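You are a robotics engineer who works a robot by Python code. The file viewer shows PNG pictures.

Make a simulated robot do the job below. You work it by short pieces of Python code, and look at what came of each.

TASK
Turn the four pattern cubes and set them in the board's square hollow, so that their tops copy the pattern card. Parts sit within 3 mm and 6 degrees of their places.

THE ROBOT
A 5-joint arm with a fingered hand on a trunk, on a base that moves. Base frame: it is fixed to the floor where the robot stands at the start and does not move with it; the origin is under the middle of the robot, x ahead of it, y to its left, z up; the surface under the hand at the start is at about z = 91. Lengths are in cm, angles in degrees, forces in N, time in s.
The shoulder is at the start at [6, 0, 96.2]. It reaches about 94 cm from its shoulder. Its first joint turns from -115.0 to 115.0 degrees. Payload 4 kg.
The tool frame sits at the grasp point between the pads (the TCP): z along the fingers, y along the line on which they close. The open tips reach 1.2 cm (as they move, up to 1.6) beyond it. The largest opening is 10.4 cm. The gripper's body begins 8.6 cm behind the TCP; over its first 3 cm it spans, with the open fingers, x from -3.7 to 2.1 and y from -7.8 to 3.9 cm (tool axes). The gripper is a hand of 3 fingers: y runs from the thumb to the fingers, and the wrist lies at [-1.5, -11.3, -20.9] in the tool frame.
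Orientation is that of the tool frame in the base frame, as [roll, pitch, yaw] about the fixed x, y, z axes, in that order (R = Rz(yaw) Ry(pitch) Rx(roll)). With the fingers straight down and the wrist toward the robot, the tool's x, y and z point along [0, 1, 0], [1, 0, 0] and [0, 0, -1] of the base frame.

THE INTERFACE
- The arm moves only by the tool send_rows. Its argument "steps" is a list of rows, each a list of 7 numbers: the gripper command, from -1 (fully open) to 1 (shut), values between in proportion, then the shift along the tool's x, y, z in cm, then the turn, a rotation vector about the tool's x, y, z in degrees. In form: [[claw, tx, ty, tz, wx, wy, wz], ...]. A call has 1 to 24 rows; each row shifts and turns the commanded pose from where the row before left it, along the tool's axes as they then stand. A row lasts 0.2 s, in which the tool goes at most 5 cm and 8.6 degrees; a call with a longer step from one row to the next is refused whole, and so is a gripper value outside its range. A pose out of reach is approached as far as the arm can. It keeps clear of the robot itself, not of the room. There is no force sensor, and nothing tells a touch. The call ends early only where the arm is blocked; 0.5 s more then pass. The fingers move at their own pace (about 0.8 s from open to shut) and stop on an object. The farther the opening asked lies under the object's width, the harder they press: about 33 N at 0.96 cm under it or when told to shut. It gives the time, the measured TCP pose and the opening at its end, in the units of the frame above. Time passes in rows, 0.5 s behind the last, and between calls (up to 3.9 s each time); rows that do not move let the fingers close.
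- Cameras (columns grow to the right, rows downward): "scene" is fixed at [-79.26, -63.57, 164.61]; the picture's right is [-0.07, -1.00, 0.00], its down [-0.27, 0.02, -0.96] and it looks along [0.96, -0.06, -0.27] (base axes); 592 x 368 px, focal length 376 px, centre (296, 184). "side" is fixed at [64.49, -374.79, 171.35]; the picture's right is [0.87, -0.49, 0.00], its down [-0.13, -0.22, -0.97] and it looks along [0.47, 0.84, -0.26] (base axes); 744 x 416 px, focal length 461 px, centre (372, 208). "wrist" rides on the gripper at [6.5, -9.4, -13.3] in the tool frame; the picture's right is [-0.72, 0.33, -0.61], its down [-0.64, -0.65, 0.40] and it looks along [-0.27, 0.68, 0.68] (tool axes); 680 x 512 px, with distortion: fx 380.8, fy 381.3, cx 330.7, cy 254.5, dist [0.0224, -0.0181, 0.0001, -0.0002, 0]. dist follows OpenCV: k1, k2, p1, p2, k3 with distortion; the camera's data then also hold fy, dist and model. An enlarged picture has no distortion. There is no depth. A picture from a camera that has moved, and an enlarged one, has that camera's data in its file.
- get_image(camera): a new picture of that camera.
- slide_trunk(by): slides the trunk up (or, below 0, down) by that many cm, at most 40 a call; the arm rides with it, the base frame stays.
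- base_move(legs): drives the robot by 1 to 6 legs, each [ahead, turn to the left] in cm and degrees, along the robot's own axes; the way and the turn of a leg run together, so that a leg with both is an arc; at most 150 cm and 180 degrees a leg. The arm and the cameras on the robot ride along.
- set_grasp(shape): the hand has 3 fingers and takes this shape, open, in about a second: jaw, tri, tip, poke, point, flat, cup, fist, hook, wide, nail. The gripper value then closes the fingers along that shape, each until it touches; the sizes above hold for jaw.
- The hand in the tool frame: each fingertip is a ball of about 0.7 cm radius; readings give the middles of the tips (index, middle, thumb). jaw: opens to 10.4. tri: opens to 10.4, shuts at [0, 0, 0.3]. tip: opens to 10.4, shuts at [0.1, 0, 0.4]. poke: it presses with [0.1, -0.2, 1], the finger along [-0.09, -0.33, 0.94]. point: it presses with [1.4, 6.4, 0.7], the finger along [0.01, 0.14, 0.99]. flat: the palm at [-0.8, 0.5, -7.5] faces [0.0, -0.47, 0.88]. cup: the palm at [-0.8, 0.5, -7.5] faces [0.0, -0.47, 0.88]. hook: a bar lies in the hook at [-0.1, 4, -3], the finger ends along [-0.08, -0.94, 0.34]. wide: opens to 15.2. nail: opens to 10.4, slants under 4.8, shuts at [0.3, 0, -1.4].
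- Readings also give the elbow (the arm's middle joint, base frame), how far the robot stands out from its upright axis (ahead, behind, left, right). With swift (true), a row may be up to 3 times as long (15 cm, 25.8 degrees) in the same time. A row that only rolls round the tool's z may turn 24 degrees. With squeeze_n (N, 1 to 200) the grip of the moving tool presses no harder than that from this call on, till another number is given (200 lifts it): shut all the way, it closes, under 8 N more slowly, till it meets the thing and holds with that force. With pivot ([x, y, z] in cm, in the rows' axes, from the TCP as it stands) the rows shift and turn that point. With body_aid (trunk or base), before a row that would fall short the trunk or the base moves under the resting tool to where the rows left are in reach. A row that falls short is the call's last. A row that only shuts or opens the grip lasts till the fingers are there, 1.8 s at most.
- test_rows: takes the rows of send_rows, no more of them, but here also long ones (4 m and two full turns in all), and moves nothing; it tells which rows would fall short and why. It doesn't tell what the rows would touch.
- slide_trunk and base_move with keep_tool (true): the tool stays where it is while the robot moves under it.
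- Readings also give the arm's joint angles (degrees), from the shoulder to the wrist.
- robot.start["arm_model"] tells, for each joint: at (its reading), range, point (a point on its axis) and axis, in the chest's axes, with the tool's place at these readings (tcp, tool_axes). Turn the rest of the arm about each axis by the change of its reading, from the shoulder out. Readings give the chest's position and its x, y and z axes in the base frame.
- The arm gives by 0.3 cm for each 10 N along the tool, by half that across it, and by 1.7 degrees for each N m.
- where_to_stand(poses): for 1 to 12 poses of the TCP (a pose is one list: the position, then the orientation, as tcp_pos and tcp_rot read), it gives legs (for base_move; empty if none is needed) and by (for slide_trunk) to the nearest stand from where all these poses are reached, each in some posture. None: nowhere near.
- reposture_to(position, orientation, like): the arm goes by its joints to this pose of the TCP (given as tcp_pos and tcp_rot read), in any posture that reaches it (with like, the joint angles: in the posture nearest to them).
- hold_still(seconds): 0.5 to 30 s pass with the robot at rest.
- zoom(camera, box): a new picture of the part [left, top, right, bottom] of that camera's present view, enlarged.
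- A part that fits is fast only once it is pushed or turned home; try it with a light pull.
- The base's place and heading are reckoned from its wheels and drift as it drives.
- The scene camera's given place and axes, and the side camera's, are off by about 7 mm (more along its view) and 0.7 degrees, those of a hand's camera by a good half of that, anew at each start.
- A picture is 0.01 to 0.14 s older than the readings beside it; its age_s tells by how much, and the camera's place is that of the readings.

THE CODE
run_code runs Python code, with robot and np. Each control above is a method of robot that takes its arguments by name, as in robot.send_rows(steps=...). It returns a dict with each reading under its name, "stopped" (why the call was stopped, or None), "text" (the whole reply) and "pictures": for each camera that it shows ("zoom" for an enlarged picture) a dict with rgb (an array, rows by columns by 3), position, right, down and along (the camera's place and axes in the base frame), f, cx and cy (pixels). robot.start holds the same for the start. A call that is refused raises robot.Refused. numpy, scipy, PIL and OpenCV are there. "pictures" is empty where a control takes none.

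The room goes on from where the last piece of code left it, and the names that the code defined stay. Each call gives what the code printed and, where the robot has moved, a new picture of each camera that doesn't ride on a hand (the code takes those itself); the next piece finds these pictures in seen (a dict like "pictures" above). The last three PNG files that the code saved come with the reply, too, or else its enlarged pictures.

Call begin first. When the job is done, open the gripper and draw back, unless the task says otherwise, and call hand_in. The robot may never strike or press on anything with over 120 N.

Request:
begin()

```text
The code runs in /workdir/runs/start0.
time: 0.0
tcp_pos: [56.37, 36.8, 120.37]
tcp_rot: [-180.0, -0.1, 124.5]
gripper_width: 10.38
shape: jaw
fingertips: [[0.64, 5.79, 0.27], [-1.11, 5.87, 0.49], [0.03, -5.88, 0.27]]
joint angles: [-34.7, 28.9, 0.0, 38.4, 0.0, 75.6, 0.3]
elbow: [22.0, 11.03, 124.16]
trunk travel left (down, up): [-47.5, 51.5]
robot x, y, heading: [0.17, 0.14, 0.1]
stands out: [63.8, 28.6, 41.6, 32.6]
chest position: [0.04, -0.01, 96.2]
chest axes: [[1.0, 0.0, 0.0], [0.0, 1.0, -0.0002], [0.0, 0.0002, 1.0]]
at 0 s; pictures: scene, side
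```

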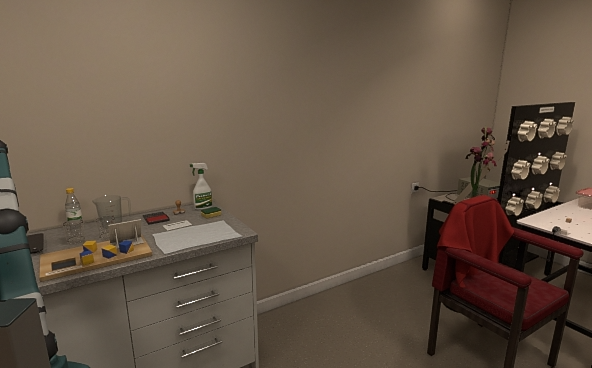

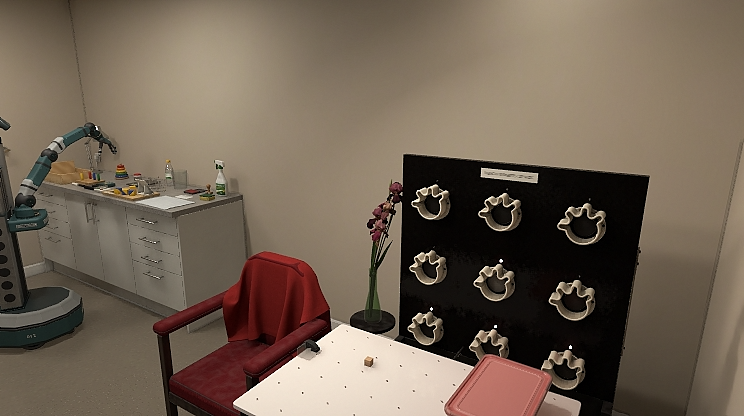

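```python
from PIL import Image
import json
s=robot.start
for k,v in s.items():
    if k not in('pictures','text'): print(k,v)
def save(p,name,scale=1):
    im=Image.fromarray(p['rgb'])
    if scale!=1: im=im.resize((int(im.width*scale),int(im.height*scale)),Image.LANCZOS)
    im.save(name)
z=robot.zoom(camera='scene',box=[30,205,160,295]); save(z['pictures']['zoom'],'z1.png')
print({k:v for k,v in z['pictures']['zoom'].items() if k!='rgb'})
z2=robot.zoom(camera='side',box=[60,120,200,220]); save(z2['pictures']['zoom'],'z2.png')
w=robot.get_image(camera='wrist'); save(w['pictures']['wrist'],'w.png')
print({k:v for k,v in w['pictures']['wrist'].items() if k!='rgb'})
```

```text
stopped None
time 0.0
tcp_pos [56.37, 36.8, 120.37]
tcp_rot [-180.0, -0.1, 124.5]
gripper_width 10.38
shape jaw
fingertips [[0.64, 5.79, 0.27], [-1.11, 5.87, 0.49], [0.03, -5.88, 0.27]]
joint angles [-34.7, 28.9, 0.0, 38.4, 0.0, 75.6, 0.3]
elbow [22.0, 11.03, 124.16]
trunk travel left (down, up) [-47.5, 51.5]
robot x, y, heading [0.17, 0.14, 0.1]
stands out [63.8, 28.6, 41.6, 32.6]
chest position [0.04, -0.01, 96.2]
chest axes [[1.0, 0.0, 0.0], [0.0, 1.0, -0.0002], [0.0, 0.0002, 1.0]]
arm_model {'at': [-34.69, 28.93, 0.0, 38.43, 0.0, 75.65, 0.26], 'range': [[-112.0, 112.0], [-18.0, 155.0], [0.0, 0.0], [2.0, 147.0], [0.0, 0.0], [-115.0, 115.0], [-172.0, 172.0]], 'point': [[6.0, -0.01, -9.99], [6.0, -0.02, 0.01], [10.05, 2.78, 8.92], [22.18, 11.18, 27.9], [29.61, 16.32, 35.72], [47.91, 28.99, 45.01], [51.37, 31.39, 39.42]], 'axis': [[0.0, 0.0002, -1.0], [-0.5692, 0.8222, 0.0001], [0.0, 0.0, 0.0], [-0.5692, 0.8222, 0.0001], [0.0, 0.0, 0.0], [-0.5692, 0.8222, 0.0001], [0.4949, 0.3427, -0.7985]], 'slides': [False, False, False, False, False, False, False], 'tcp': [56.37, 36.71, 24.1], 'tool_axes': [[-0.5662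, 0.8243, 0.0028], [0.8243, 0.5662, 0.0002], [-0.0015, 0.0024, -1.0]]}
{'position': array([-79.26, -63.57, 164.61]), 'right': array([-0.0658, -0.9978,  0.    ]), 'down': array([-0.2705,  0.0178, -0.9626]), 'along': array([ 0.9605, -0.0633, -0.2711]), 'f': 1537.2, 'cx': 1117.9, 'cy': -85.9, 'age_s': 0.032}
{'position': array([ 44.94,  36.74, 133.48]), 'right': array([ 0.6774, -0.4084,  0.6117]), 'down': array([-0.175 , -0.8973, -0.4053]), 'along': array([ 0.7144,  0.1675, -0.6793]), 'f': 380.8, 'cx': 330.7, 'cy': 254.5, 'fy': 381.3, 'dist': array([ 0.0224, -0.0181,  0.0001, -0.0002,  0.    ]), 'model': 'radial', 'age_s': 0.022}
at 0 s; pictures: z1.png, z2.png, w.png
```

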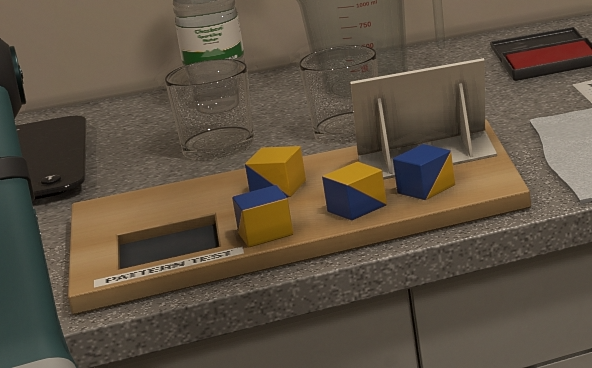

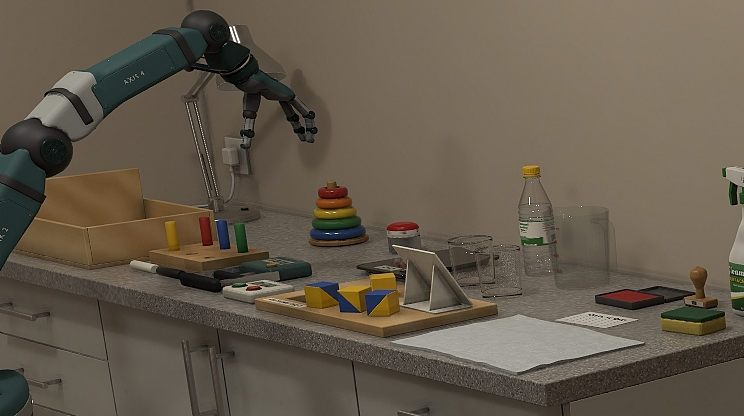

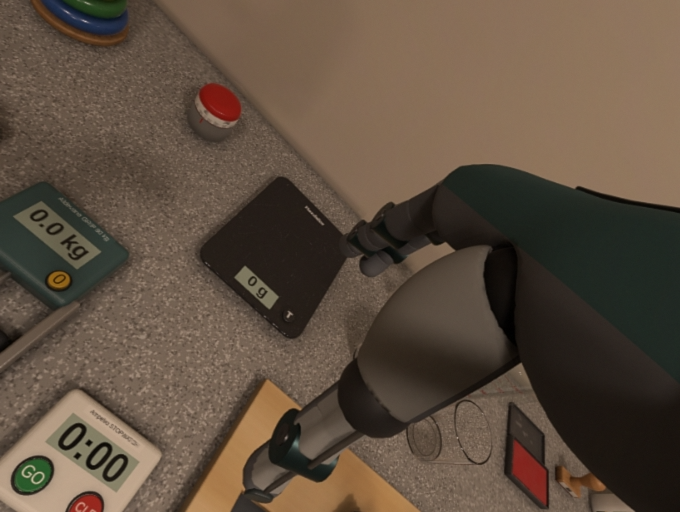

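```python
import cv2
from scipy.spatial.transform import Rotation as Ro
np.set_printoptions(precision=2,suppress=True,linewidth=160)
def ray(p,u,v):
    if 'dist' in p:
        K=np.array([[p['f'],0,p['cx']],[0,p.get('fy',p['f']),p['cy']],[0,0,1]])
        x,y=cv2.undistortPoints(np.array([[[u,v]]],float),K,np.array(p['dist'],float))[0,0]
    else:
        x=(u-p['cx'])/p['f']; y=(v-p['cy'])/p['f']
    d=np.array(p['along'])+x*np.array(p['right'])+y*np.array(p['down'])
    return np.array(p['position'],float),d/np.linalg.norm(d)
def onz(p,u,v,z):
    o,d=ray(p,u,v); return o+d*(z-o[2])/d[2]
def tri(obs):
    A=np.zeros((3,3));b=np.zeros(3)
    rs=[ray(*o) for o in obs]
    for o,d in rs:
        M=np.eye(3)-np.outer(d,d);A+=M;b+=M@o
    X=np.linalg.solve(A,b)
    return X,[float(np.linalg.norm(np.cross(X-o,d))) for o,d in rs]
def proj(p,X):
    X=np.atleast_2d(X)-p['position']
    c=np.stack([X@p['right'],X@p['down'],X@p['along']],1)
    x=c[:,0]/c[:,2];y=c[:,1]/c[:,2]
    if 'dist' in p:
        k1,k2,p1,p2,k3=p['dist'];r2=x*x+y*y;f=1+k1*r2+k2*r2*r2
        x,y=x*f+2*p1*x*y+p2*(r2+2*x*x),y*f+p1*(r2+2*y*y)+2*p2*x*y
    return np.stack([x*p['f']+p['cx'],y*p.get('fy',p['f'])+p['cy']],1)
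Z1=z['pictures']['zoom'];Z2=z2['pictures']['zoom']
SC=s['pictures']['scene']
print('edge',onz(SC,45,286,91),onz(SC,257,235,91),onz(SC,222,207,91))
for n,(u,v) in dict(FL=(69,297),FR=(531,192),BL=(72,203),h1=(118,236),h2=(215,214),h3=(219,247),h4=(119,269)).items(): print(n,onz(Z1,u,v,93))
print(tri([(Z1,531,192),(Z2,383,327)]))
print(tri([(Z1,69,297),(Z2,256,299)]))
print('card top',tri([(Z1,351,82),(Z2,392,245)]),tri([(Z1,485,59),(Z2,433,252)]))
z3=robot.zoom(camera='side',box=[105,158,160,188]); save(z3['pictures']['zoom'],'z3.png')
z4=robot.zoom(camera='scene',box=[72,215,147,270]); save(z4['pictures']['zoom'],'z4.png')
```

```text
edge [49.51 20.47 91.  ] [ 91.29 -55.76  91.  ] [134.2  -33.64  91.  ]
FL [52.22 23.61 93.  ]
FR [ 71.44 -11.95  93.  ]
BL [71.95 34.49 93.  ]
h1 [64.16 25.73 93.  ]
h2 [68.42 18.55 93.  ]
h3 [61.16 14.68 93.  ]
h4 [57.3  21.95 93.  ]
(array([ 71.52, -11.91,  93.13]), [0.15647928275134088, 0.1564792827513004])
(array([52.36, 23.7 , 93.1 ]), [0.15748334488214585, 0.1574833448821378])
card top (array([ 75.17,   6.36, 104.2 ]), [0.11285434637316982, 0.11285434637314015]) (array([ 81.04,  -5.39, 104.32]), [0.004906130340792686, 0.004906130340796948])
at 0 s; pictures: z3.png, z4.png
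```

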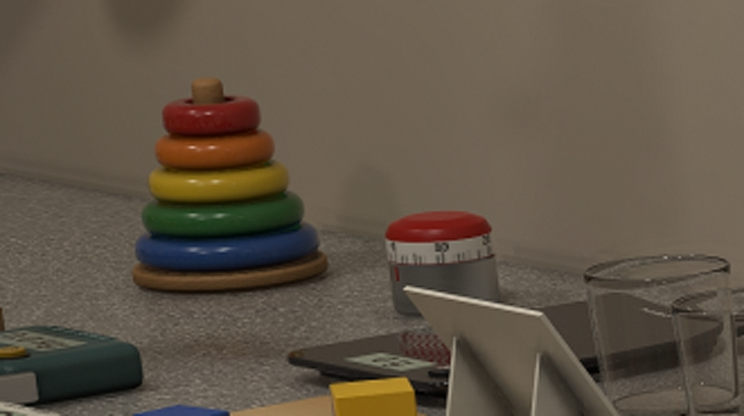

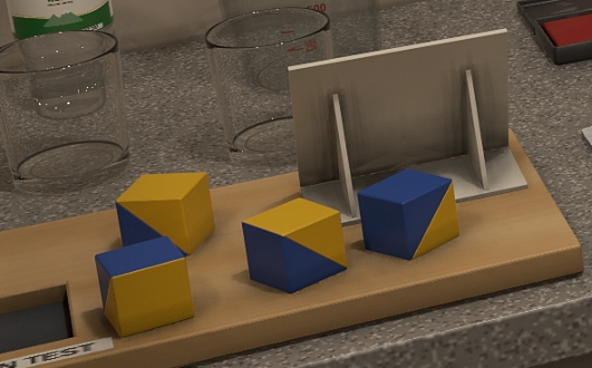

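```python
from scipy.optimize import least_squares
AM=s['arm_model']
IDX=[0,1,3,5,6]
Q0=np.array(AM['at'])[IDX]; RNG=np.array(AM['range'])[IDX]
PT=np.array(AM['point'])[IDX]; AX=np.array(AM['axis'])[IDX]; AX/=np.linalg.norm(AX,axis=1)[:,None]
T0=np.array(AM['tcp']); R0=np.array(AM['tool_axes']).T
U,_,Vt=np.linalg.svd(R0);R0=U@Vt
ST={}
def upd(r):
    for k in ['time','tcp_pos','tcp_rot','gripper_width','shape','fingertips','joint angles','elbow','trunk travel left (down, up)','robot x, y, heading','chest position','chest axes','stands out']:
        if k in r: ST[k]=r[k]
    return r
upd(s)
def chest():
    A=np.array(ST['chest axes']).T;U,_,Vt=np.linalg.svd(A)
    return np.array(ST['chest position']),U@Vt
def fk(q,ch=None,full=False):
    c,C=ch if ch is not None else chest()
    R=np.eye(3);t=np.zeros(3);pts=[]
    for i in range(5):
        pts.append(c+C@(R@PT[i]+t))
        Ri=Ro.from_rotvec(AX[i]*np.radians(q[i]-Q0[i])).as_matrix()
        t=t+R@(PT[i]-Ri@PT[i]);R=R@Ri
    p=c+C@(R@T0+t);Rt=C@R@R0
    return (p,Rt,pts) if full else (p,Rt)
def qnow(): return np.array(ST['joint angles'])[IDX]
def pose(): return np.array(ST['tcp_pos'],float),Ro.from_euler('xyz',ST['tcp_rot'],degrees=True).as_matrix()
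def eul(R): return Ro.from_matrix(R).as_euler('xyz',degrees=True)
print(fk(qnow(),full=True),pose())
print('roll axis in tool',R0.T@AX[4],'wrist in tool',R0.T@(PT[3]-T0),R0.T@(PT[4]-T0))
print(np.linalg.norm(PT[2]-PT[1]),np.linalg.norm(PT[3]-PT[2]))
print([m for m in dir(robot) if not m.startswith('_')])
print(robot.test_rows(steps=[[-1,0,0,0,0,0,8]])['text'])
print(robot.test_rows(steps=[[-1,0,0,0,0,0,2]])['text'])
print(robot.test_rows(steps=[[-1,0,0,0,8,0,0]])['text'])
print(robot.test_rows(steps=[[-1,3,0,0,0,0,0]])['text'])
```

```text
(array([ 56.41,  36.72, 120.36]), array([[-0.57,  0.82, -0.  ],
       [ 0.82,  0.57,  0.  ],
       [ 0.  ,  0.  , -1.  ]]), [array([ 6.04, -0.02, 86.21]), array([ 6.04, -0.03, 96.21]), array([ 22.21,  11.17, 124.11]), array([ 47.92,  28.98, 141.25]), array([ 51.39,  31.38, 135.66])]) (array([ 56.37,  36.8 , 120.37]), array([[-0.57,  0.82, -0.  ],
       [ 0.82,  0.57,  0.  ],
       [ 0.  , -0.  , -1.  ]]))
roll axis in tool [0.  0.6 0.8] wrist in tool [ -1.51 -11.34 -20.92] [ -1.51  -7.13 -15.33]
34.1333341471354 35.66484403442695
['Refused', 'start']
would fall short: row 1 (row 1: the arm is stretched; short by 0.1 cm and 7.0 degrees; no clear posture reaches the last pose from here; with body_aid the robot looks for a place from which the rows are in reach)
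fingertips at the last pose, as now bent (base frame): [[61.3, 39.9, 120.0], [62.1, 38.4, 119.9], [51.1, 34.1, 120.1]]
every row is in reach
fingertips at the last pose, as now bent (base frame): [[60.9, 40.4, 120.0], [61.9, 39.0, 119.9], [51.4, 33.6, 120.1]]
would fall short: row 1 (row 1: the arm is stretched; short by 0.0 cm and 4.0 degrees; the last pose is in reach with the trunk moved by 15.0 cm; with body_aid the robot looks for a place from which the rows are in reach)
fingertips at the last pose, as now bent (base frame): [[60.7, 40.5, 119.2], [61.8, 39.1, 119.1], [51.5, 33.4, 120.9]]
every row is in reach
fingertips at the last pose, as now bent (base frame): [[59.1, 43.0, 120.0], [60.2, 41.6, 119.9], [49.8, 35.9, 120.1]]
at 0 s; pictures: scene, side
```

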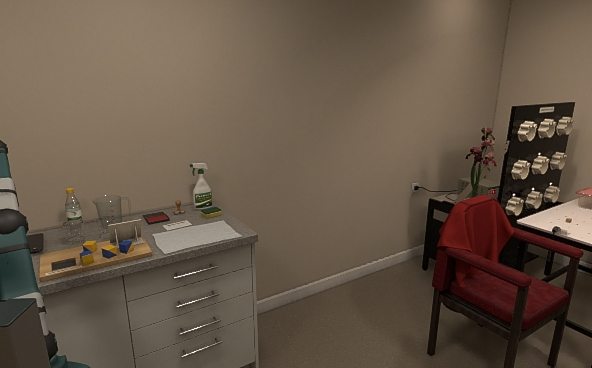

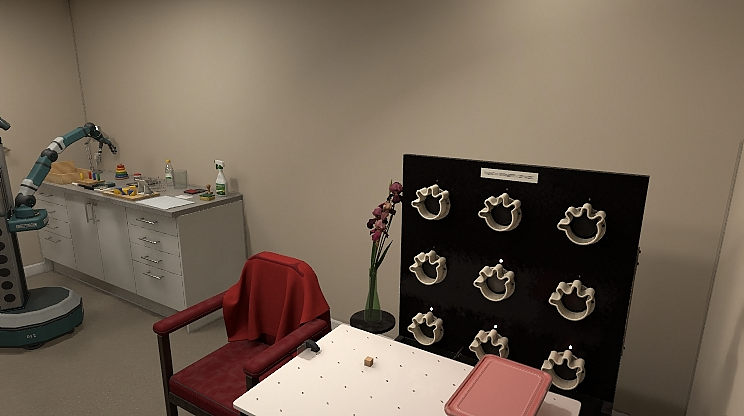

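```python
G=[-1.0]
CAMP=np.array([6.5,-9.4,-13.3])
def rows_from(poses,g,start=None):
    p,R=start if start is not None else pose()
    rows=[]
    for i,(p2,R2) in enumerate(poses):
        t=R.T@(p2-p); w=Ro.from_matrix(R.T@R2).as_rotvec(degrees=True)
        gi=g[i] if hasattr(g,'__len__') else g
        rows.append([float(gi)]+[float(x) for x in t]+[float(x) for x in w]); p,R=p2,R2
    return rows
def send(rows,**kw):
    r=None
    for i in range(0,len(rows),24):
        r=upd(robot.send_rows(steps=rows[i:i+24],**kw))
        if r['stopped']:
            print('STOPPED',r['stopped']);print(r['text']);break
    return r
def jpath(q0,q1,dl=3.0,da=6.0):
    n=1
    while True:
        qs=[q0+(q1-q0)*k/n for k in range(n+1)]
        ps=[fk(q) for q in qs]
        ok=all(np.linalg.norm(ps[k+1][0]-ps[k][0])<=dl and np.degrees(Ro.from_matrix(ps[k][1].T@ps[k+1][1]).magnitude())<=da for k in range(n))
        if ok: return qs[1:],ps[1:]
        n+=1
def movej(q,dl=3.0,da=6.0,**kw):
    q=np.array(q,float)
    assert np.all(q>=RNG[:,0]) and np.all(q<=RNG[:,1]),q
    qs,ps=jpath(qnow(),q,dl,da)
    for i in range(0,len(ps),24):
        r=send(rows_from(ps[i:i+24],G[0]),**kw)
        if r['stopped']: break
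    return r
def ikp(p,phi,rho,pt=np.zeros(3),ch=None,q0=None):
    # point pt (tool frame) at p, roll axis phi below horizontal, roll rho
    def mk(x): return np.array([x[0],x[1],x[2],phi+90-x[1]-x[2],rho])
    def f(x):
        P,R=fk(mk(x),ch); return P+R@pt-p
    c,C=ch if ch is not None else chest()
    d=C.T@(np.array(p)-c)-np.array([6,0,0])
    x0=np.array([-np.degrees(np.arctan2(d[1],d[0])),40,70.]) if q0 is None else np.array(q0[:3])
    r=least_squares(f,x0,bounds=([-112,-18,2],[112,155,147]))
    return mk(r.x),float(np.linalg.norm(r.fun))
def st():
    print('t',ST['time'],'tcp',ST['tcp_pos'],ST['tcp_rot'],'q',qnow(),'w',ST['gripper_width'],'chest',ST['chest position'],'base',ST['robot x, y, heading'])
PICS={}
def wpic(name,sc=1):
    p=robot.get_image(camera='wrist')['pictures']['wrist'];PICS[name]=p;save(p,name+'.png',sc);return p
def zpic(name,box,cam='wrist',sc=1):
    p=robot.zoom(camera=cam,box=[int(round(b)) for b in box])['pictures']['zoom'];PICS[name]=p;save(p,name+'.png',sc);return p
r=upd(robot.slide_trunk(by=30));st()
q,e=ikp(np.array([62,2,138.]),90,0,CAMP);print(q,e,fk(q,full=True))
r=movej(q);print(r['text']);print(fk(qnow()))
wpic('w1',1.5)
```

```text
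t 4.3 tcp [56.36, 36.85, 150.24] [-180.0, -0.2, 124.5] q [-34.7  28.9  38.5  75.6   0.3] w 10.38 chest [-0.03, 0.05, 126.14] base [0.17, 0.14, 0.1]
[ 6.21 36.85 68.55 74.6   0.  ] 6.117942129397223e-12 (array([ 60.81,  -4.41, 121.72]), array([[ 0.11,  0.79, -0.6 ],
       [ 0.99, -0.09,  0.07],
       [ 0.  , -0.6 , -0.8 ]]), [array([  5.97,   0.04, 116.15]), array([  5.96,   0.03, 126.15]), array([ 29.16,  -2.49, 151.06]), array([ 64.15,  -6.3 , 145.25]), array([ 64.15,  -6.29, 138.25])])
time: 8.5
tcp_pos: [60.89, -4.4, 121.59]
tcp_rot: [-142.9, 0.0, 83.7]
gripper_width: 10.38
shape: jaw
fingertips: [[0.64, 5.79, 0.27], [-1.11, 5.87, 0.49], [0.03, -5.88, 0.27]]
joint angles: [6.2, 37.0, 0.0, 68.4, 0.0, 74.6, 0.2]
elbow: [29.39, -2.21, 151.13]
joints allow a turn about the tool's z of: [0.0, 0.0]
trunk travel left (down, up): [-77.5, 21.5]
robot x, y, heading: [0.17, 0.14, 0.1]
stands out: [69.5, 28.6, 32.6, 32.6]
chest position: [0.01, 0.04, 126.14]
chest axes: [[1.0, 0.0, -0.0003], [0.0, 1.0, 0.0], [0.0003, 0.0, 1.0]]
(array([ 60.92,  -4.4 , 121.64]), array([[ 0.11,  0.79, -0.6 ],
       [ 0.99, -0.09,  0.07],
       [ 0.  , -0.6 , -0.8 ]]))
at 8 s; pictures: scene, side, w1.png
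```

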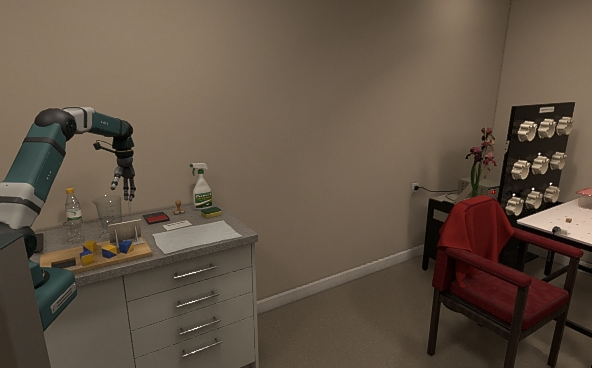

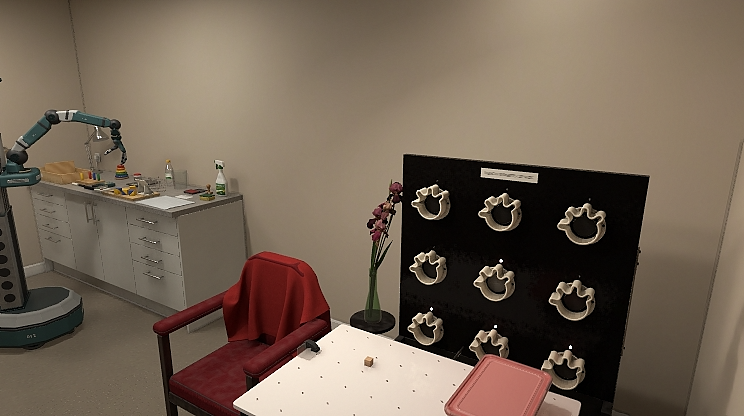

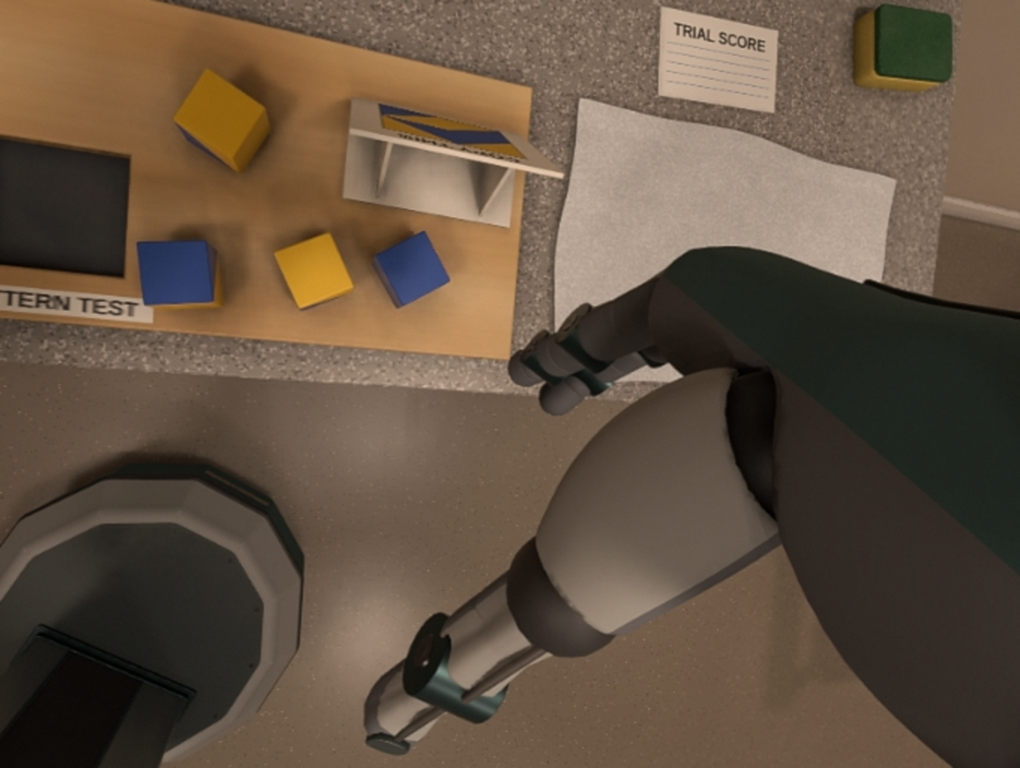

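```python
for tgt,phi,rho in [([74,6,128.],80,0),([76,6,128.],70,0),([76,6,128.],70,60),([76,6,128.],70,-60)]:
    q,e=ikp(np.array(tgt),phi,rho,CAMP);P,R,pts=fk(q,full=True);print(q,e,P,R@np.array([-0.27,0.68,0.68]),pts[3])
q,e=ikp(np.array([73,6,133.]),85,0,CAMP);print(q,e,fk(q,full=True))
r=movej(q);st()
p=wpic('w2',1.5)
c=proj(p,[80,2,99])[0];print(c)
zpic('w2z',[c[0]-110,c[1]-83,c[0]+110,c[1]+83],sc=1.5)
```

```text
[ 1.76 75.9  12.3  81.79  0.  ] 0.36137842660148073 [ 75.78  -0.6  111.83] [ 0.29 -0.28 -0.91] [ 75.13  -2.1  135.62]
[ 1.77 75.83 12.3  71.87  0.  ] 1.0244754095081896 [ 79.89  -0.74 112.39] [ 0.44 -0.28 -0.85] [ 75.11  -2.11 135.71]
[ 0.54 50.85 64.32 44.83 60.  ] 1.46309704135021e-13 [ 76.02   3.18 110.69] [ 0.17 -0.25 -0.95] [ 68.37  -0.56 132.96]
[ -3.63  75.02  12.31  72.67 -60.  ] 6.779134725197358 [ 80.16   2.43 113.52] [ 0.61  0.02 -0.79] [ 74.87   4.39 136.68]
[ 1.83 71.99 12.31 90.71  0.  ] 0.8384552196531038 (array([ 72.9 ,  -0.6 , 116.57]), array([[ 0.03,  0.85, -0.53],
       [ 1.  , -0.03,  0.02],
       [ 0.  , -0.53, -0.85]]), [array([  6.01,   0.03, 116.15]), array([  6.01,   0.02, 126.15]), array([ 39.41,  -1.04, 133.08]), array([ 74.32,  -2.16, 140.32]), array([ 74.92,  -2.18, 133.35])])
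t 10.4 tcp [73.02, -0.64, 116.52] [-148.4, 0.0, 88.3] q [ 1.8 71.2 13.4 90.  -0.2] w 10.38 chest [-0.1, 0.07, 125.81] base [0.17, 0.14, 0.1]
[282.18 213.24]
at 10 s; pictures: scene, side, w2.png, w2z.png
```

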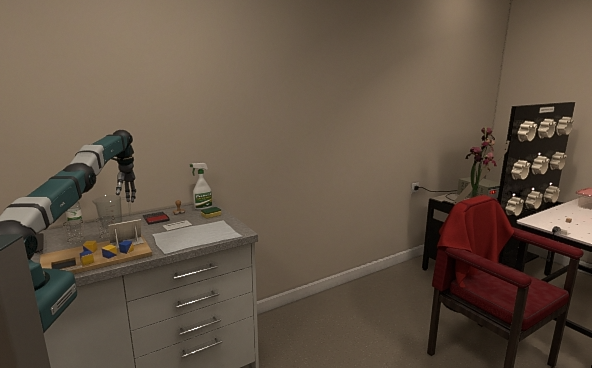

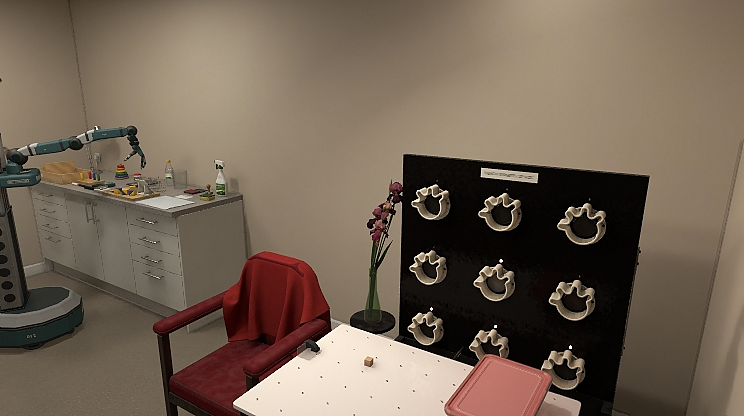

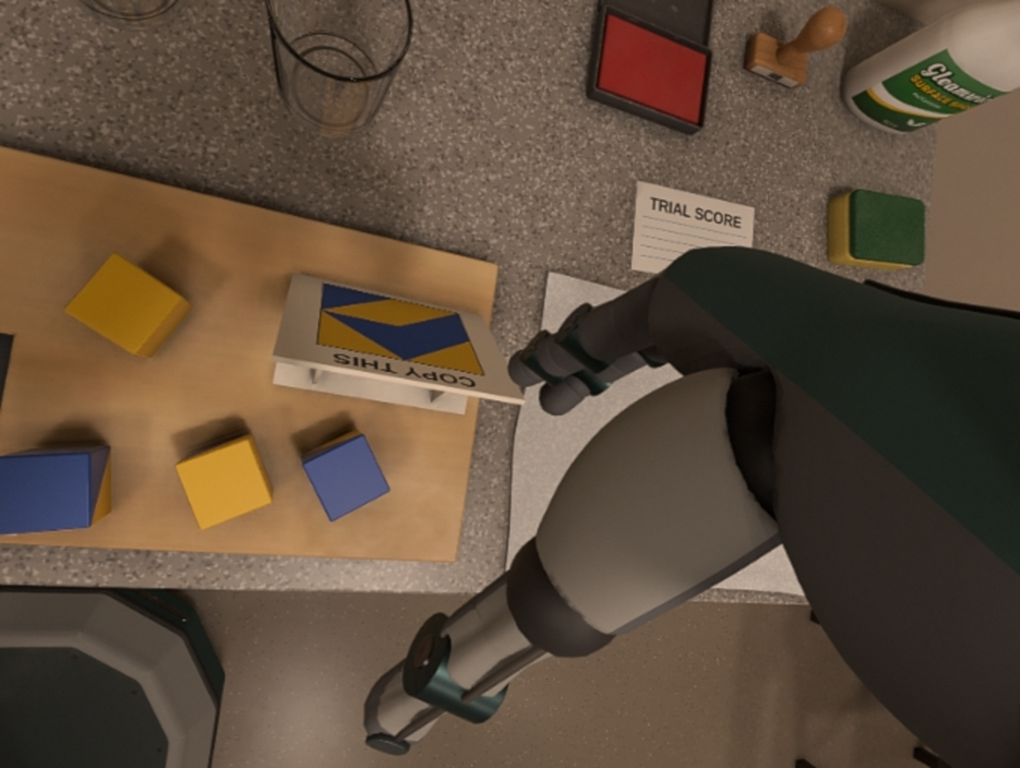

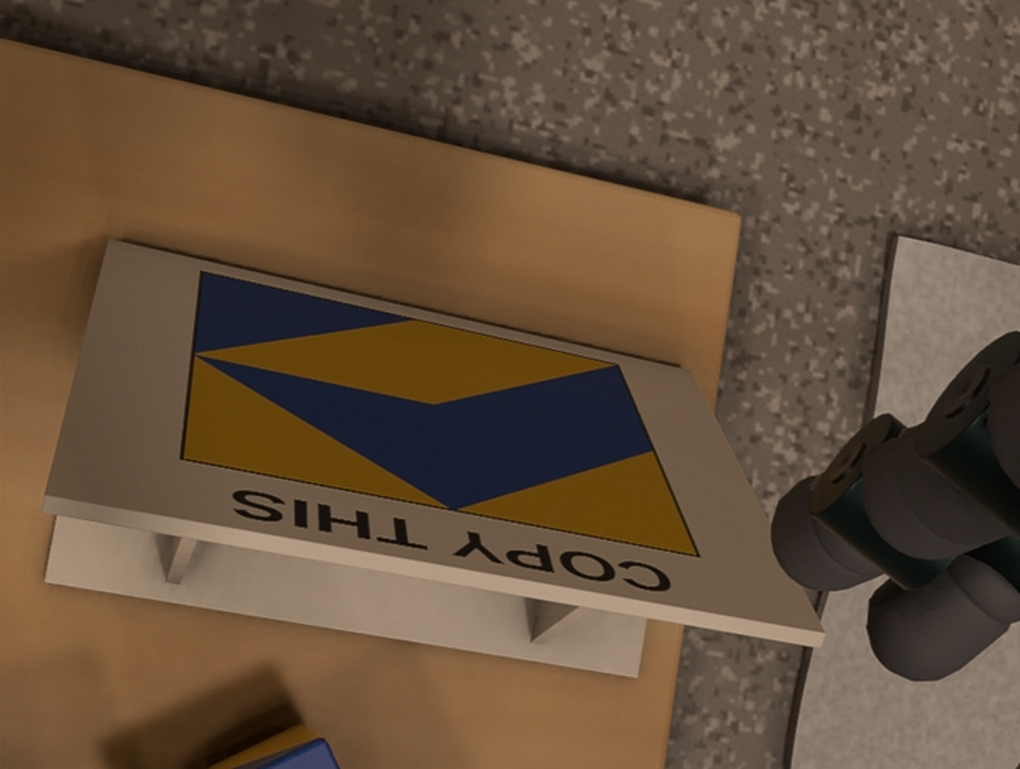

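```python
src=np.float32([[699,556],[181,459],[201,271],[619,364]])/1.5
dst=np.float32([[100,100],[400,100],[400,400],[100,400]])
H=cv2.getPerspectiveTransform(src,dst)
Image.fromarray(cv2.warpPerspective(PICS['w2z']['rgb'],H,(500,450))).save('card.png')
POS={}
def view(name,tgt,phi,rho,sc=1.5,show=True):
    q,e=ikp(np.array(tgt,float),phi,rho,CAMP);P,R=fk(q);print(name,q,round(e,2),P)
    assert e<0.5 and P[2]>108
    movej(q);robot.hold_still(seconds=0.5)
    p=robot.get_image(camera='wrist');PICS[name]=p['pictures']['wrist'];POS[name]=dict(ST)
    if show: save(PICS[name],name+'.png',sc)
    return PICS[name]
view('v1',[62,16,128],85,0)
view('v2',[48,8,126],62,0)
st()
```

```text
v1 [-7.97 44.68 70.7  59.62  0.  ] 0.0 [ 63.82   9.69 111.74]
v2 [ -0.03  18.76 118.42  14.82   0.  ] 0.0 [ 55.21   1.5  111.39]
t 14.2 tcp [55.17, 1.06, 111.3] [-171.2, 0.3, 90.0] q [  0.5  18.7 118.8  14.2  -0.5] w 10.37 chest [0.03, 0.0, 126.36] base [0.17, 0.14, 0.1]
at 15 s; pictures: scene, side, card.png, v1.png, v2.png
```

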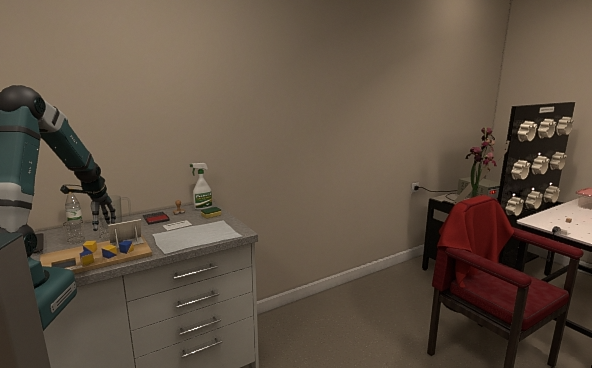

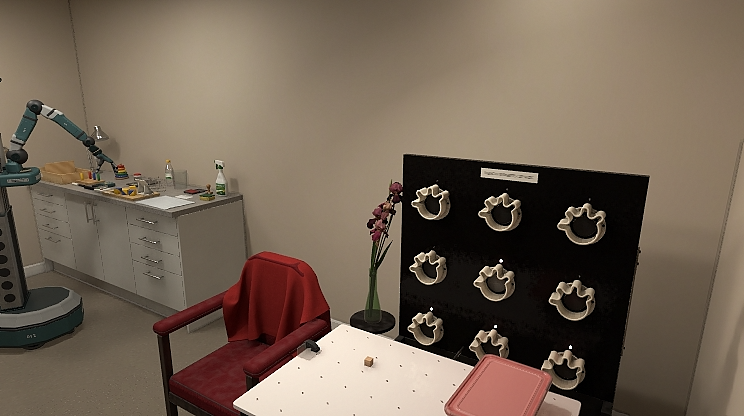

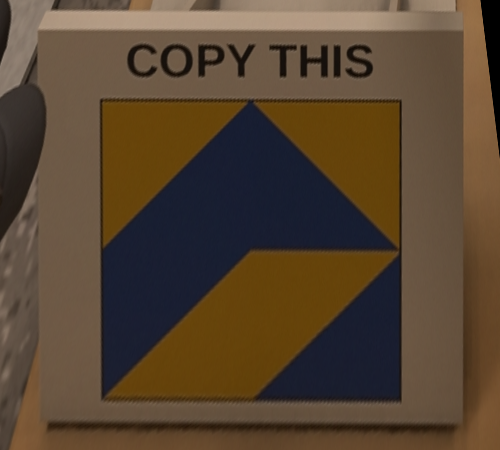

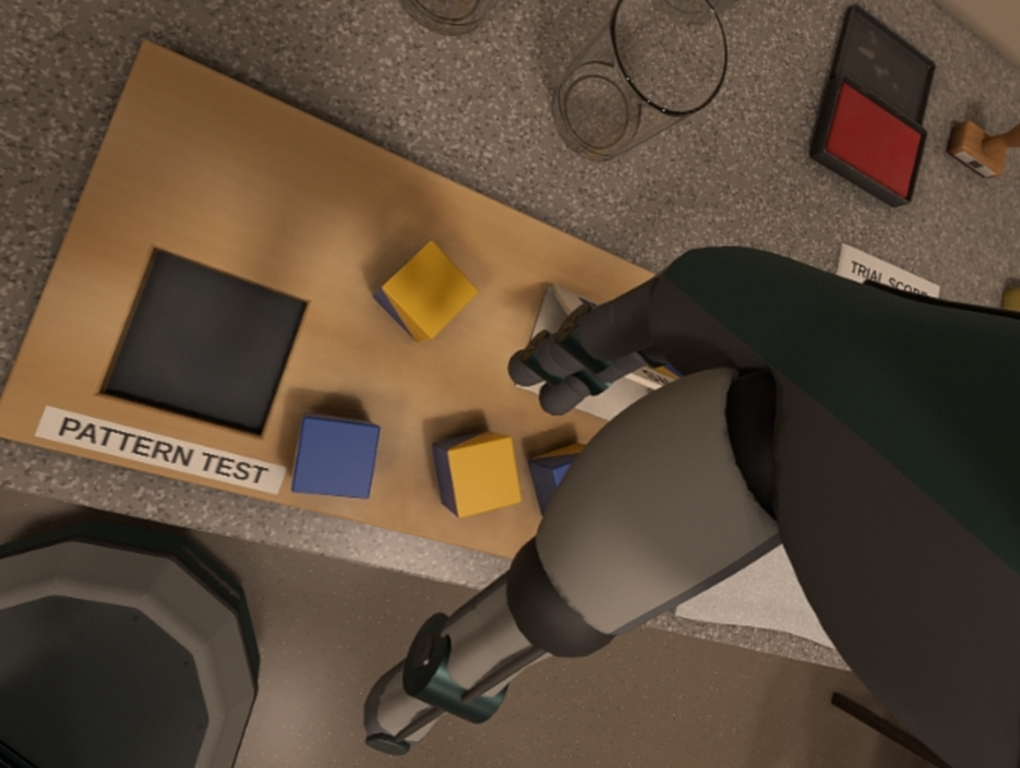

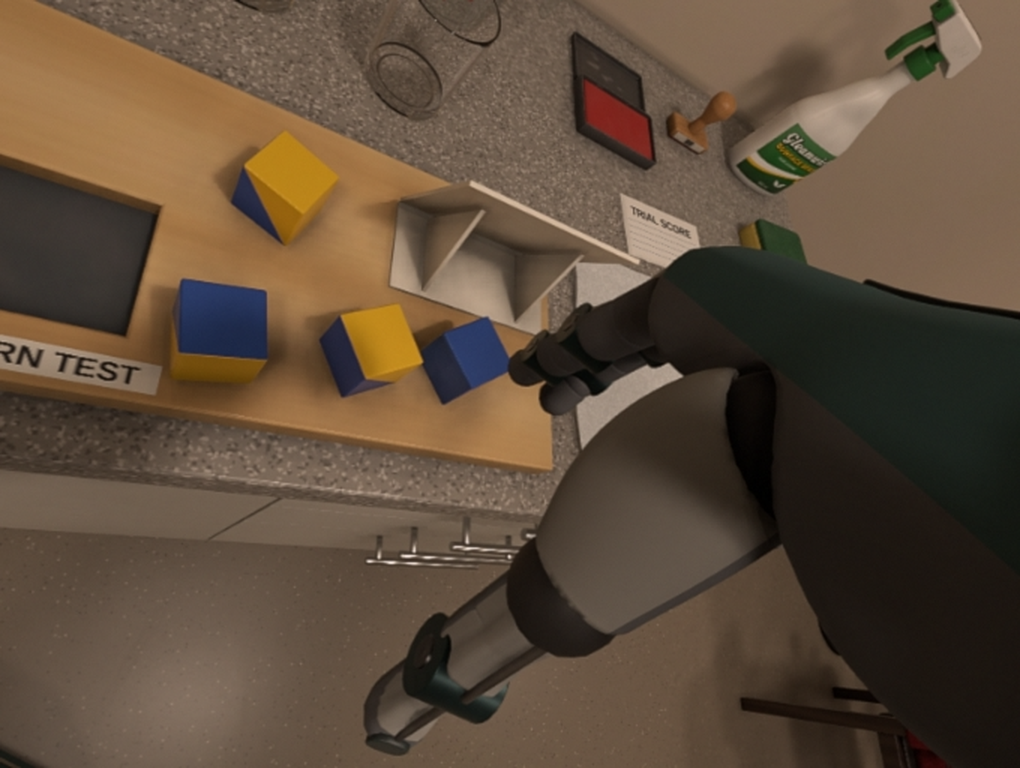

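```python
view('v3',[60,22,126],88,60);st()
view('v4',[63,10,128],88,-70);st()
view('v5',[52,26,125],70,0);st()
```

```text
v3 [-15.65  34.28  94.34  49.38  60.  ] 0.0 [ 55.65  17.85 109.53]
t 17.1 tcp [55.73, 17.9, 109.68] [-143.8, -1.5, 45.6] q [-15.5  34.4  93.9  49.8  60. ] w 10.37 chest [-0.03, -0.04, 126.37] base [0.17, 0.14, 0.1]
v4 [-10.1   58.75  45.73  73.52 -70.  ] 0.0 [ 69.88   8.5  111.94]
t 22.1 tcp [69.93, 8.72, 111.86] [-143.6, 1.9, 170.4] q [-10.2  58.5  46.3  73.1 -70.1] w 10.37 chest [0.01, -0.02, 126.37] base [0.17, 0.14, 0.1]
v5 [-20.79  35.02  93.5   31.48   0.  ] 0.0 [ 59.08  21.74 109.53]
t 25.2 tcp [59.15, 21.76, 109.57] [-163.0, -0.1, 110.4] q [-20.7  34.9  93.7  31.3   0.3] w 10.37 chest [-0.03, -0.01, 126.37] base [0.17, 0.14, 0.1]
at 26 s; pictures: scene, side, v3.png, v4.png, v5.png
```

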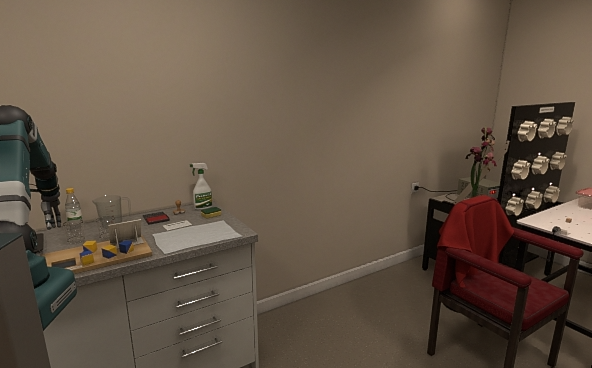

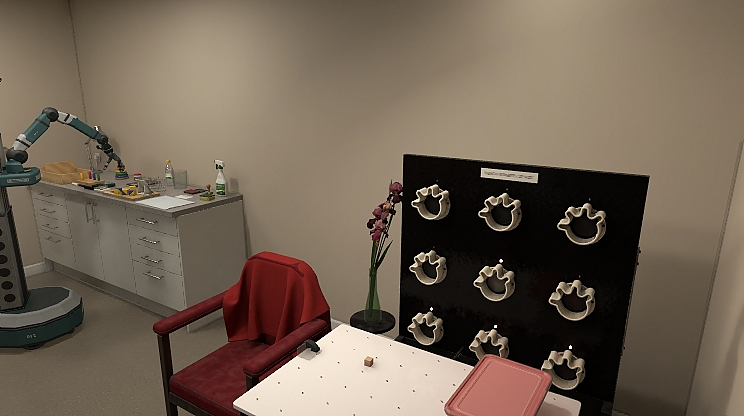

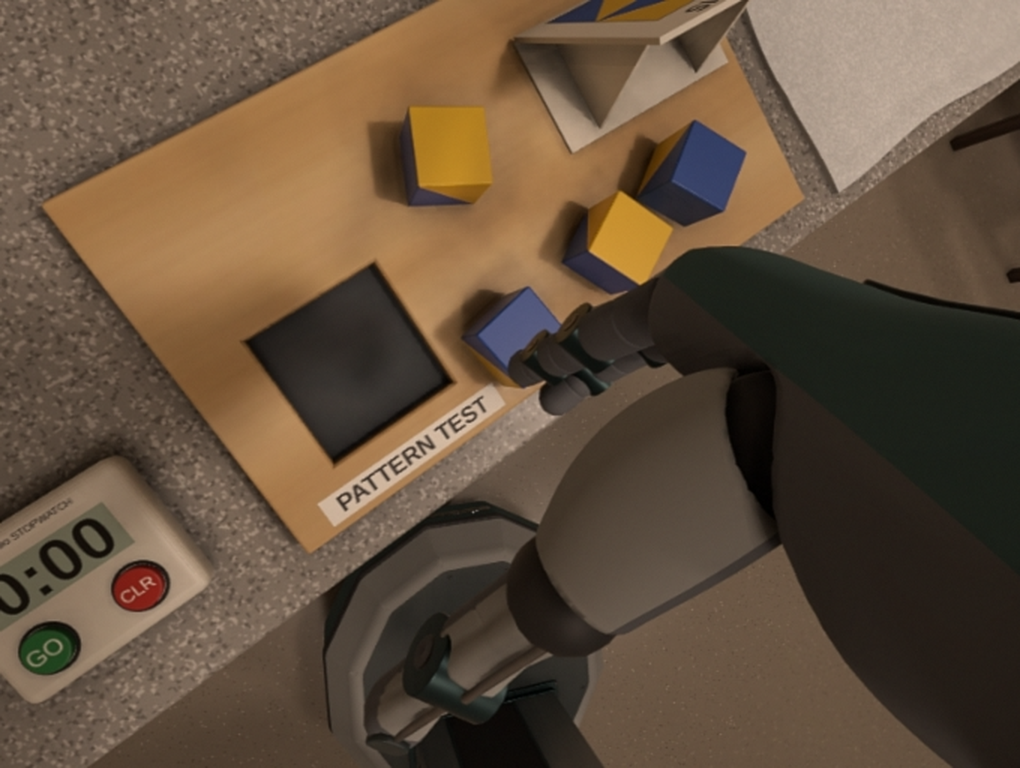

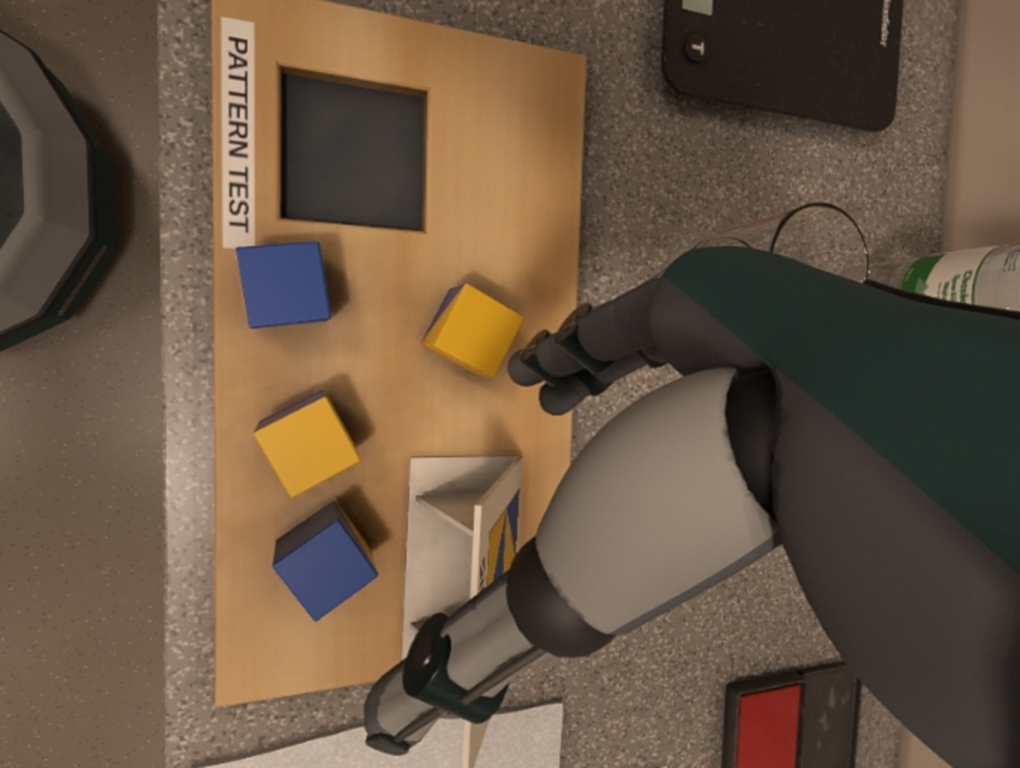

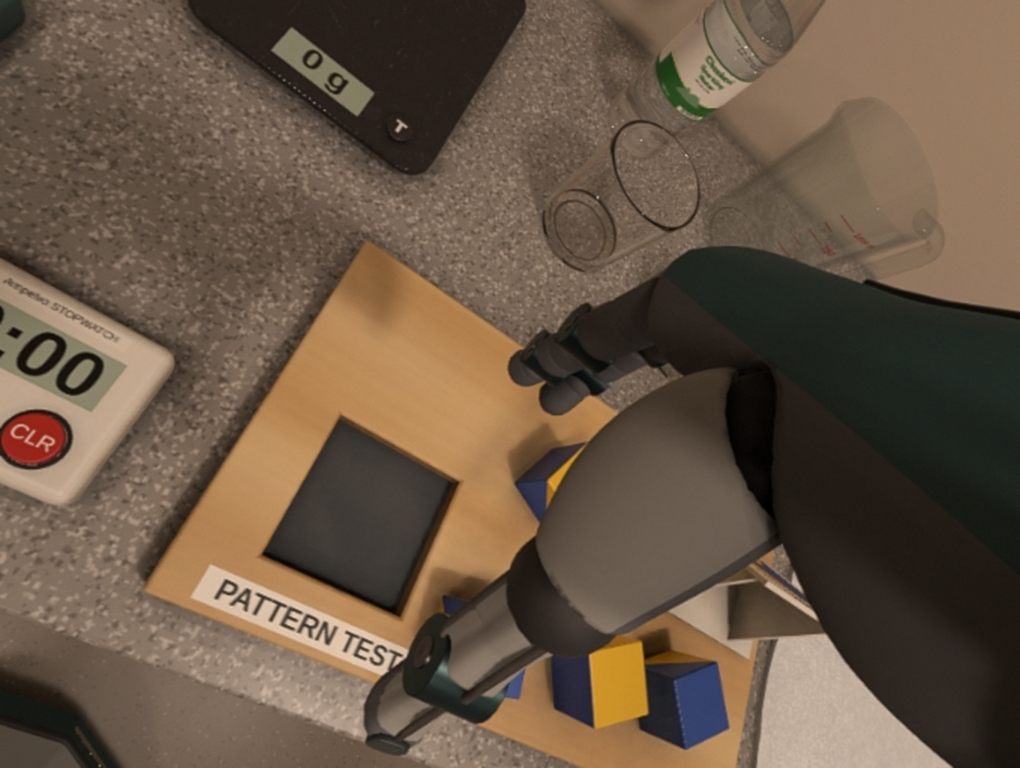

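```python
OBS={
'v1':dict(BL=(144,40),hBL=(154,247),hBR=(311,301),hFR=(262,436),hFL=(97,393),A=[(304,415),(380,425),(368,498),(291,491)],B=[(431,240),(477,290),(428,338),(382,288)],C=[(446,448),(511,435),(521,502),(459,516)]),
'v2':dict(hBR=(162,206),hFR=(127,336),FR=(552,470),A=[(181,279),(266,290),(267,360),(178,352)],B=[(285,131),(338,176),(301,213),(244,164)],C=[(340,314),(399,304),(422,363),(365,378)]),
'v3':dict(BL=(43,205),FL=(309,552),FR=(804,198),hBL=(244,341),hBR=(375,260),hFR=(456,382),hFL=(334,466),B=[(409,107),(485,107),(492,183),(418,187)],C=[(619,191),(673,228),(641,285),(587,248)],D=[(695,120),(746,153),(723,211),(671,179)]),
'v4':dict(BL=(586,56),FR=(217,706),hBL=(428,90),hBR=(425,232),hFR=(279,218),hFL=(277,64),A=[(236,247),(318,241),(330,319),(249,328)],B=[(466,284),(522,318),(491,377),(435,346)],C=[(254,433),(326,395),(359,459),(291,497)],D=[(273,566),(338,521),(377,575),(316,620)]),
'v5':dict(BL=(366,241),FL=(145,590),hBL=(340,414),hBR=(461,481),hFR=(401,618),hFL=(261,555)),
'w1':dict(BR=(531,87),FR=(508,358),hBR=(131,155),hFR=(125,278)),
'w2':dict(BR=(497,265),FR=(457,560)),
}
def corr(p,he):
    # he: shift (cam axes, cm) and rotvec (cam axes, deg)
    M=np.stack([p['right'],p['down'],p['along']],1);U,_,Vt=np.linalg.svd(M);M=U@Vt
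    q=dict(p);q['position']=p['position']+M@he[:3]
    M2=M@Ro.from_rotvec(he[3:6],degrees=True).as_matrix()
    q['right'],q['down'],q['along']=M2.T
    return q
def Rz(a): return Ro.from_euler('z',a,degrees=True).as_matrix()
# board frame: origin hollow centre at board top, x=u (right), y=v (away)
def b2w(B,X): return np.array(X,float)@Rz(B[3]).T+np.array(B[:3])
def w2b(B,X): return (np.array(X,float)-np.array(B[:3]))@Rz(B[3])
def ctop(c,a): 
    return np.array([[-1,1,0],[1,1,0],[1,-1,0],[-1,-1,0]])*a/2@Rz(c[2]).T+np.array([c[0],c[1],a])
def unpack(x): return x[:6],x[6:10],x[10:16],dict(zip('ABCD',x[16:28].reshape(4,3)))
def bpts(d):
    h,a,l,r,f,b=d
    return dict(hBL=[-h/2,h/2,0],hBR=[h/2,h/2,0],hFR=[h/2,-h/2,0],hFL=[-h/2,-h/2,0],BL=[l,b,0],BR=[r,b,0],FL=[l,f,0],FR=[r,f,0])
def res(x):
    he,B,d,cs=unpack(x);bp=bpts(d);out=[]
    for n,o in OBS.items():
        p=corr(PICS[n],he)
        for k,v in o.items():
            v=np.array(v,float)/1.5
            if k in bp: out+=list(proj(p,b2w(B,bp[k]))[0]-v)
            else:
                pr=proj(p,b2w(B,ctop(cs[k],d[1])))
                j=min(range(4),key=lambda j:np.sum((np.roll(pr,j,0)-v)**2))
                out+=list((np.roll(pr,j,0)-v).ravel())
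    return np.array(out+list(he[:3]/0.4)+list(he[3:]/0.4))
B0=np.array([62.8,20.2,93,-61.6]);c0=[]
for k,n in zip('ABCD',['v4']*4):
    X=np.array([w2b(B0,onz(PICS[n],u/1.5,v/1.5,97)) for u,v in OBS[n][k]]);e=X[1]-X[0]
    c0+=[*X.mean(0)[:2],(np.degrees(np.arctan2(e[1],e[0]))+45)%90-45]
x0=np.r_[np.zeros(6),B0,[8.3,4,-8,32,-8,15],c0]
r=least_squares(res,x0,loss='soft_l1');X=r.x
print(unpack(X));print(np.sqrt(np.mean(r.fun**2)),np.abs(r.fun).max())
```

```text
(array([ 0.04, -0.06, -0.45,  0.33, -0.47,  0.28]), array([ 60.01,  20.78,  93.22, -60.43]), array([ 8.34,  3.9 , -8.  , 32.05, -7.46, 14.5 ]), {'A': array([ 8.11, -3.7 ,  8.84]), 'B': array([ 10.11,   6.66, -26.92]), 'C': array([16.46, -2.5 , 27.25]), 'D': array([23.19, -1.56, 33.3 ])})
0.7860599808681785 2.3527781044411427
at 26 s; pictures: none, as the robot has not moved
```

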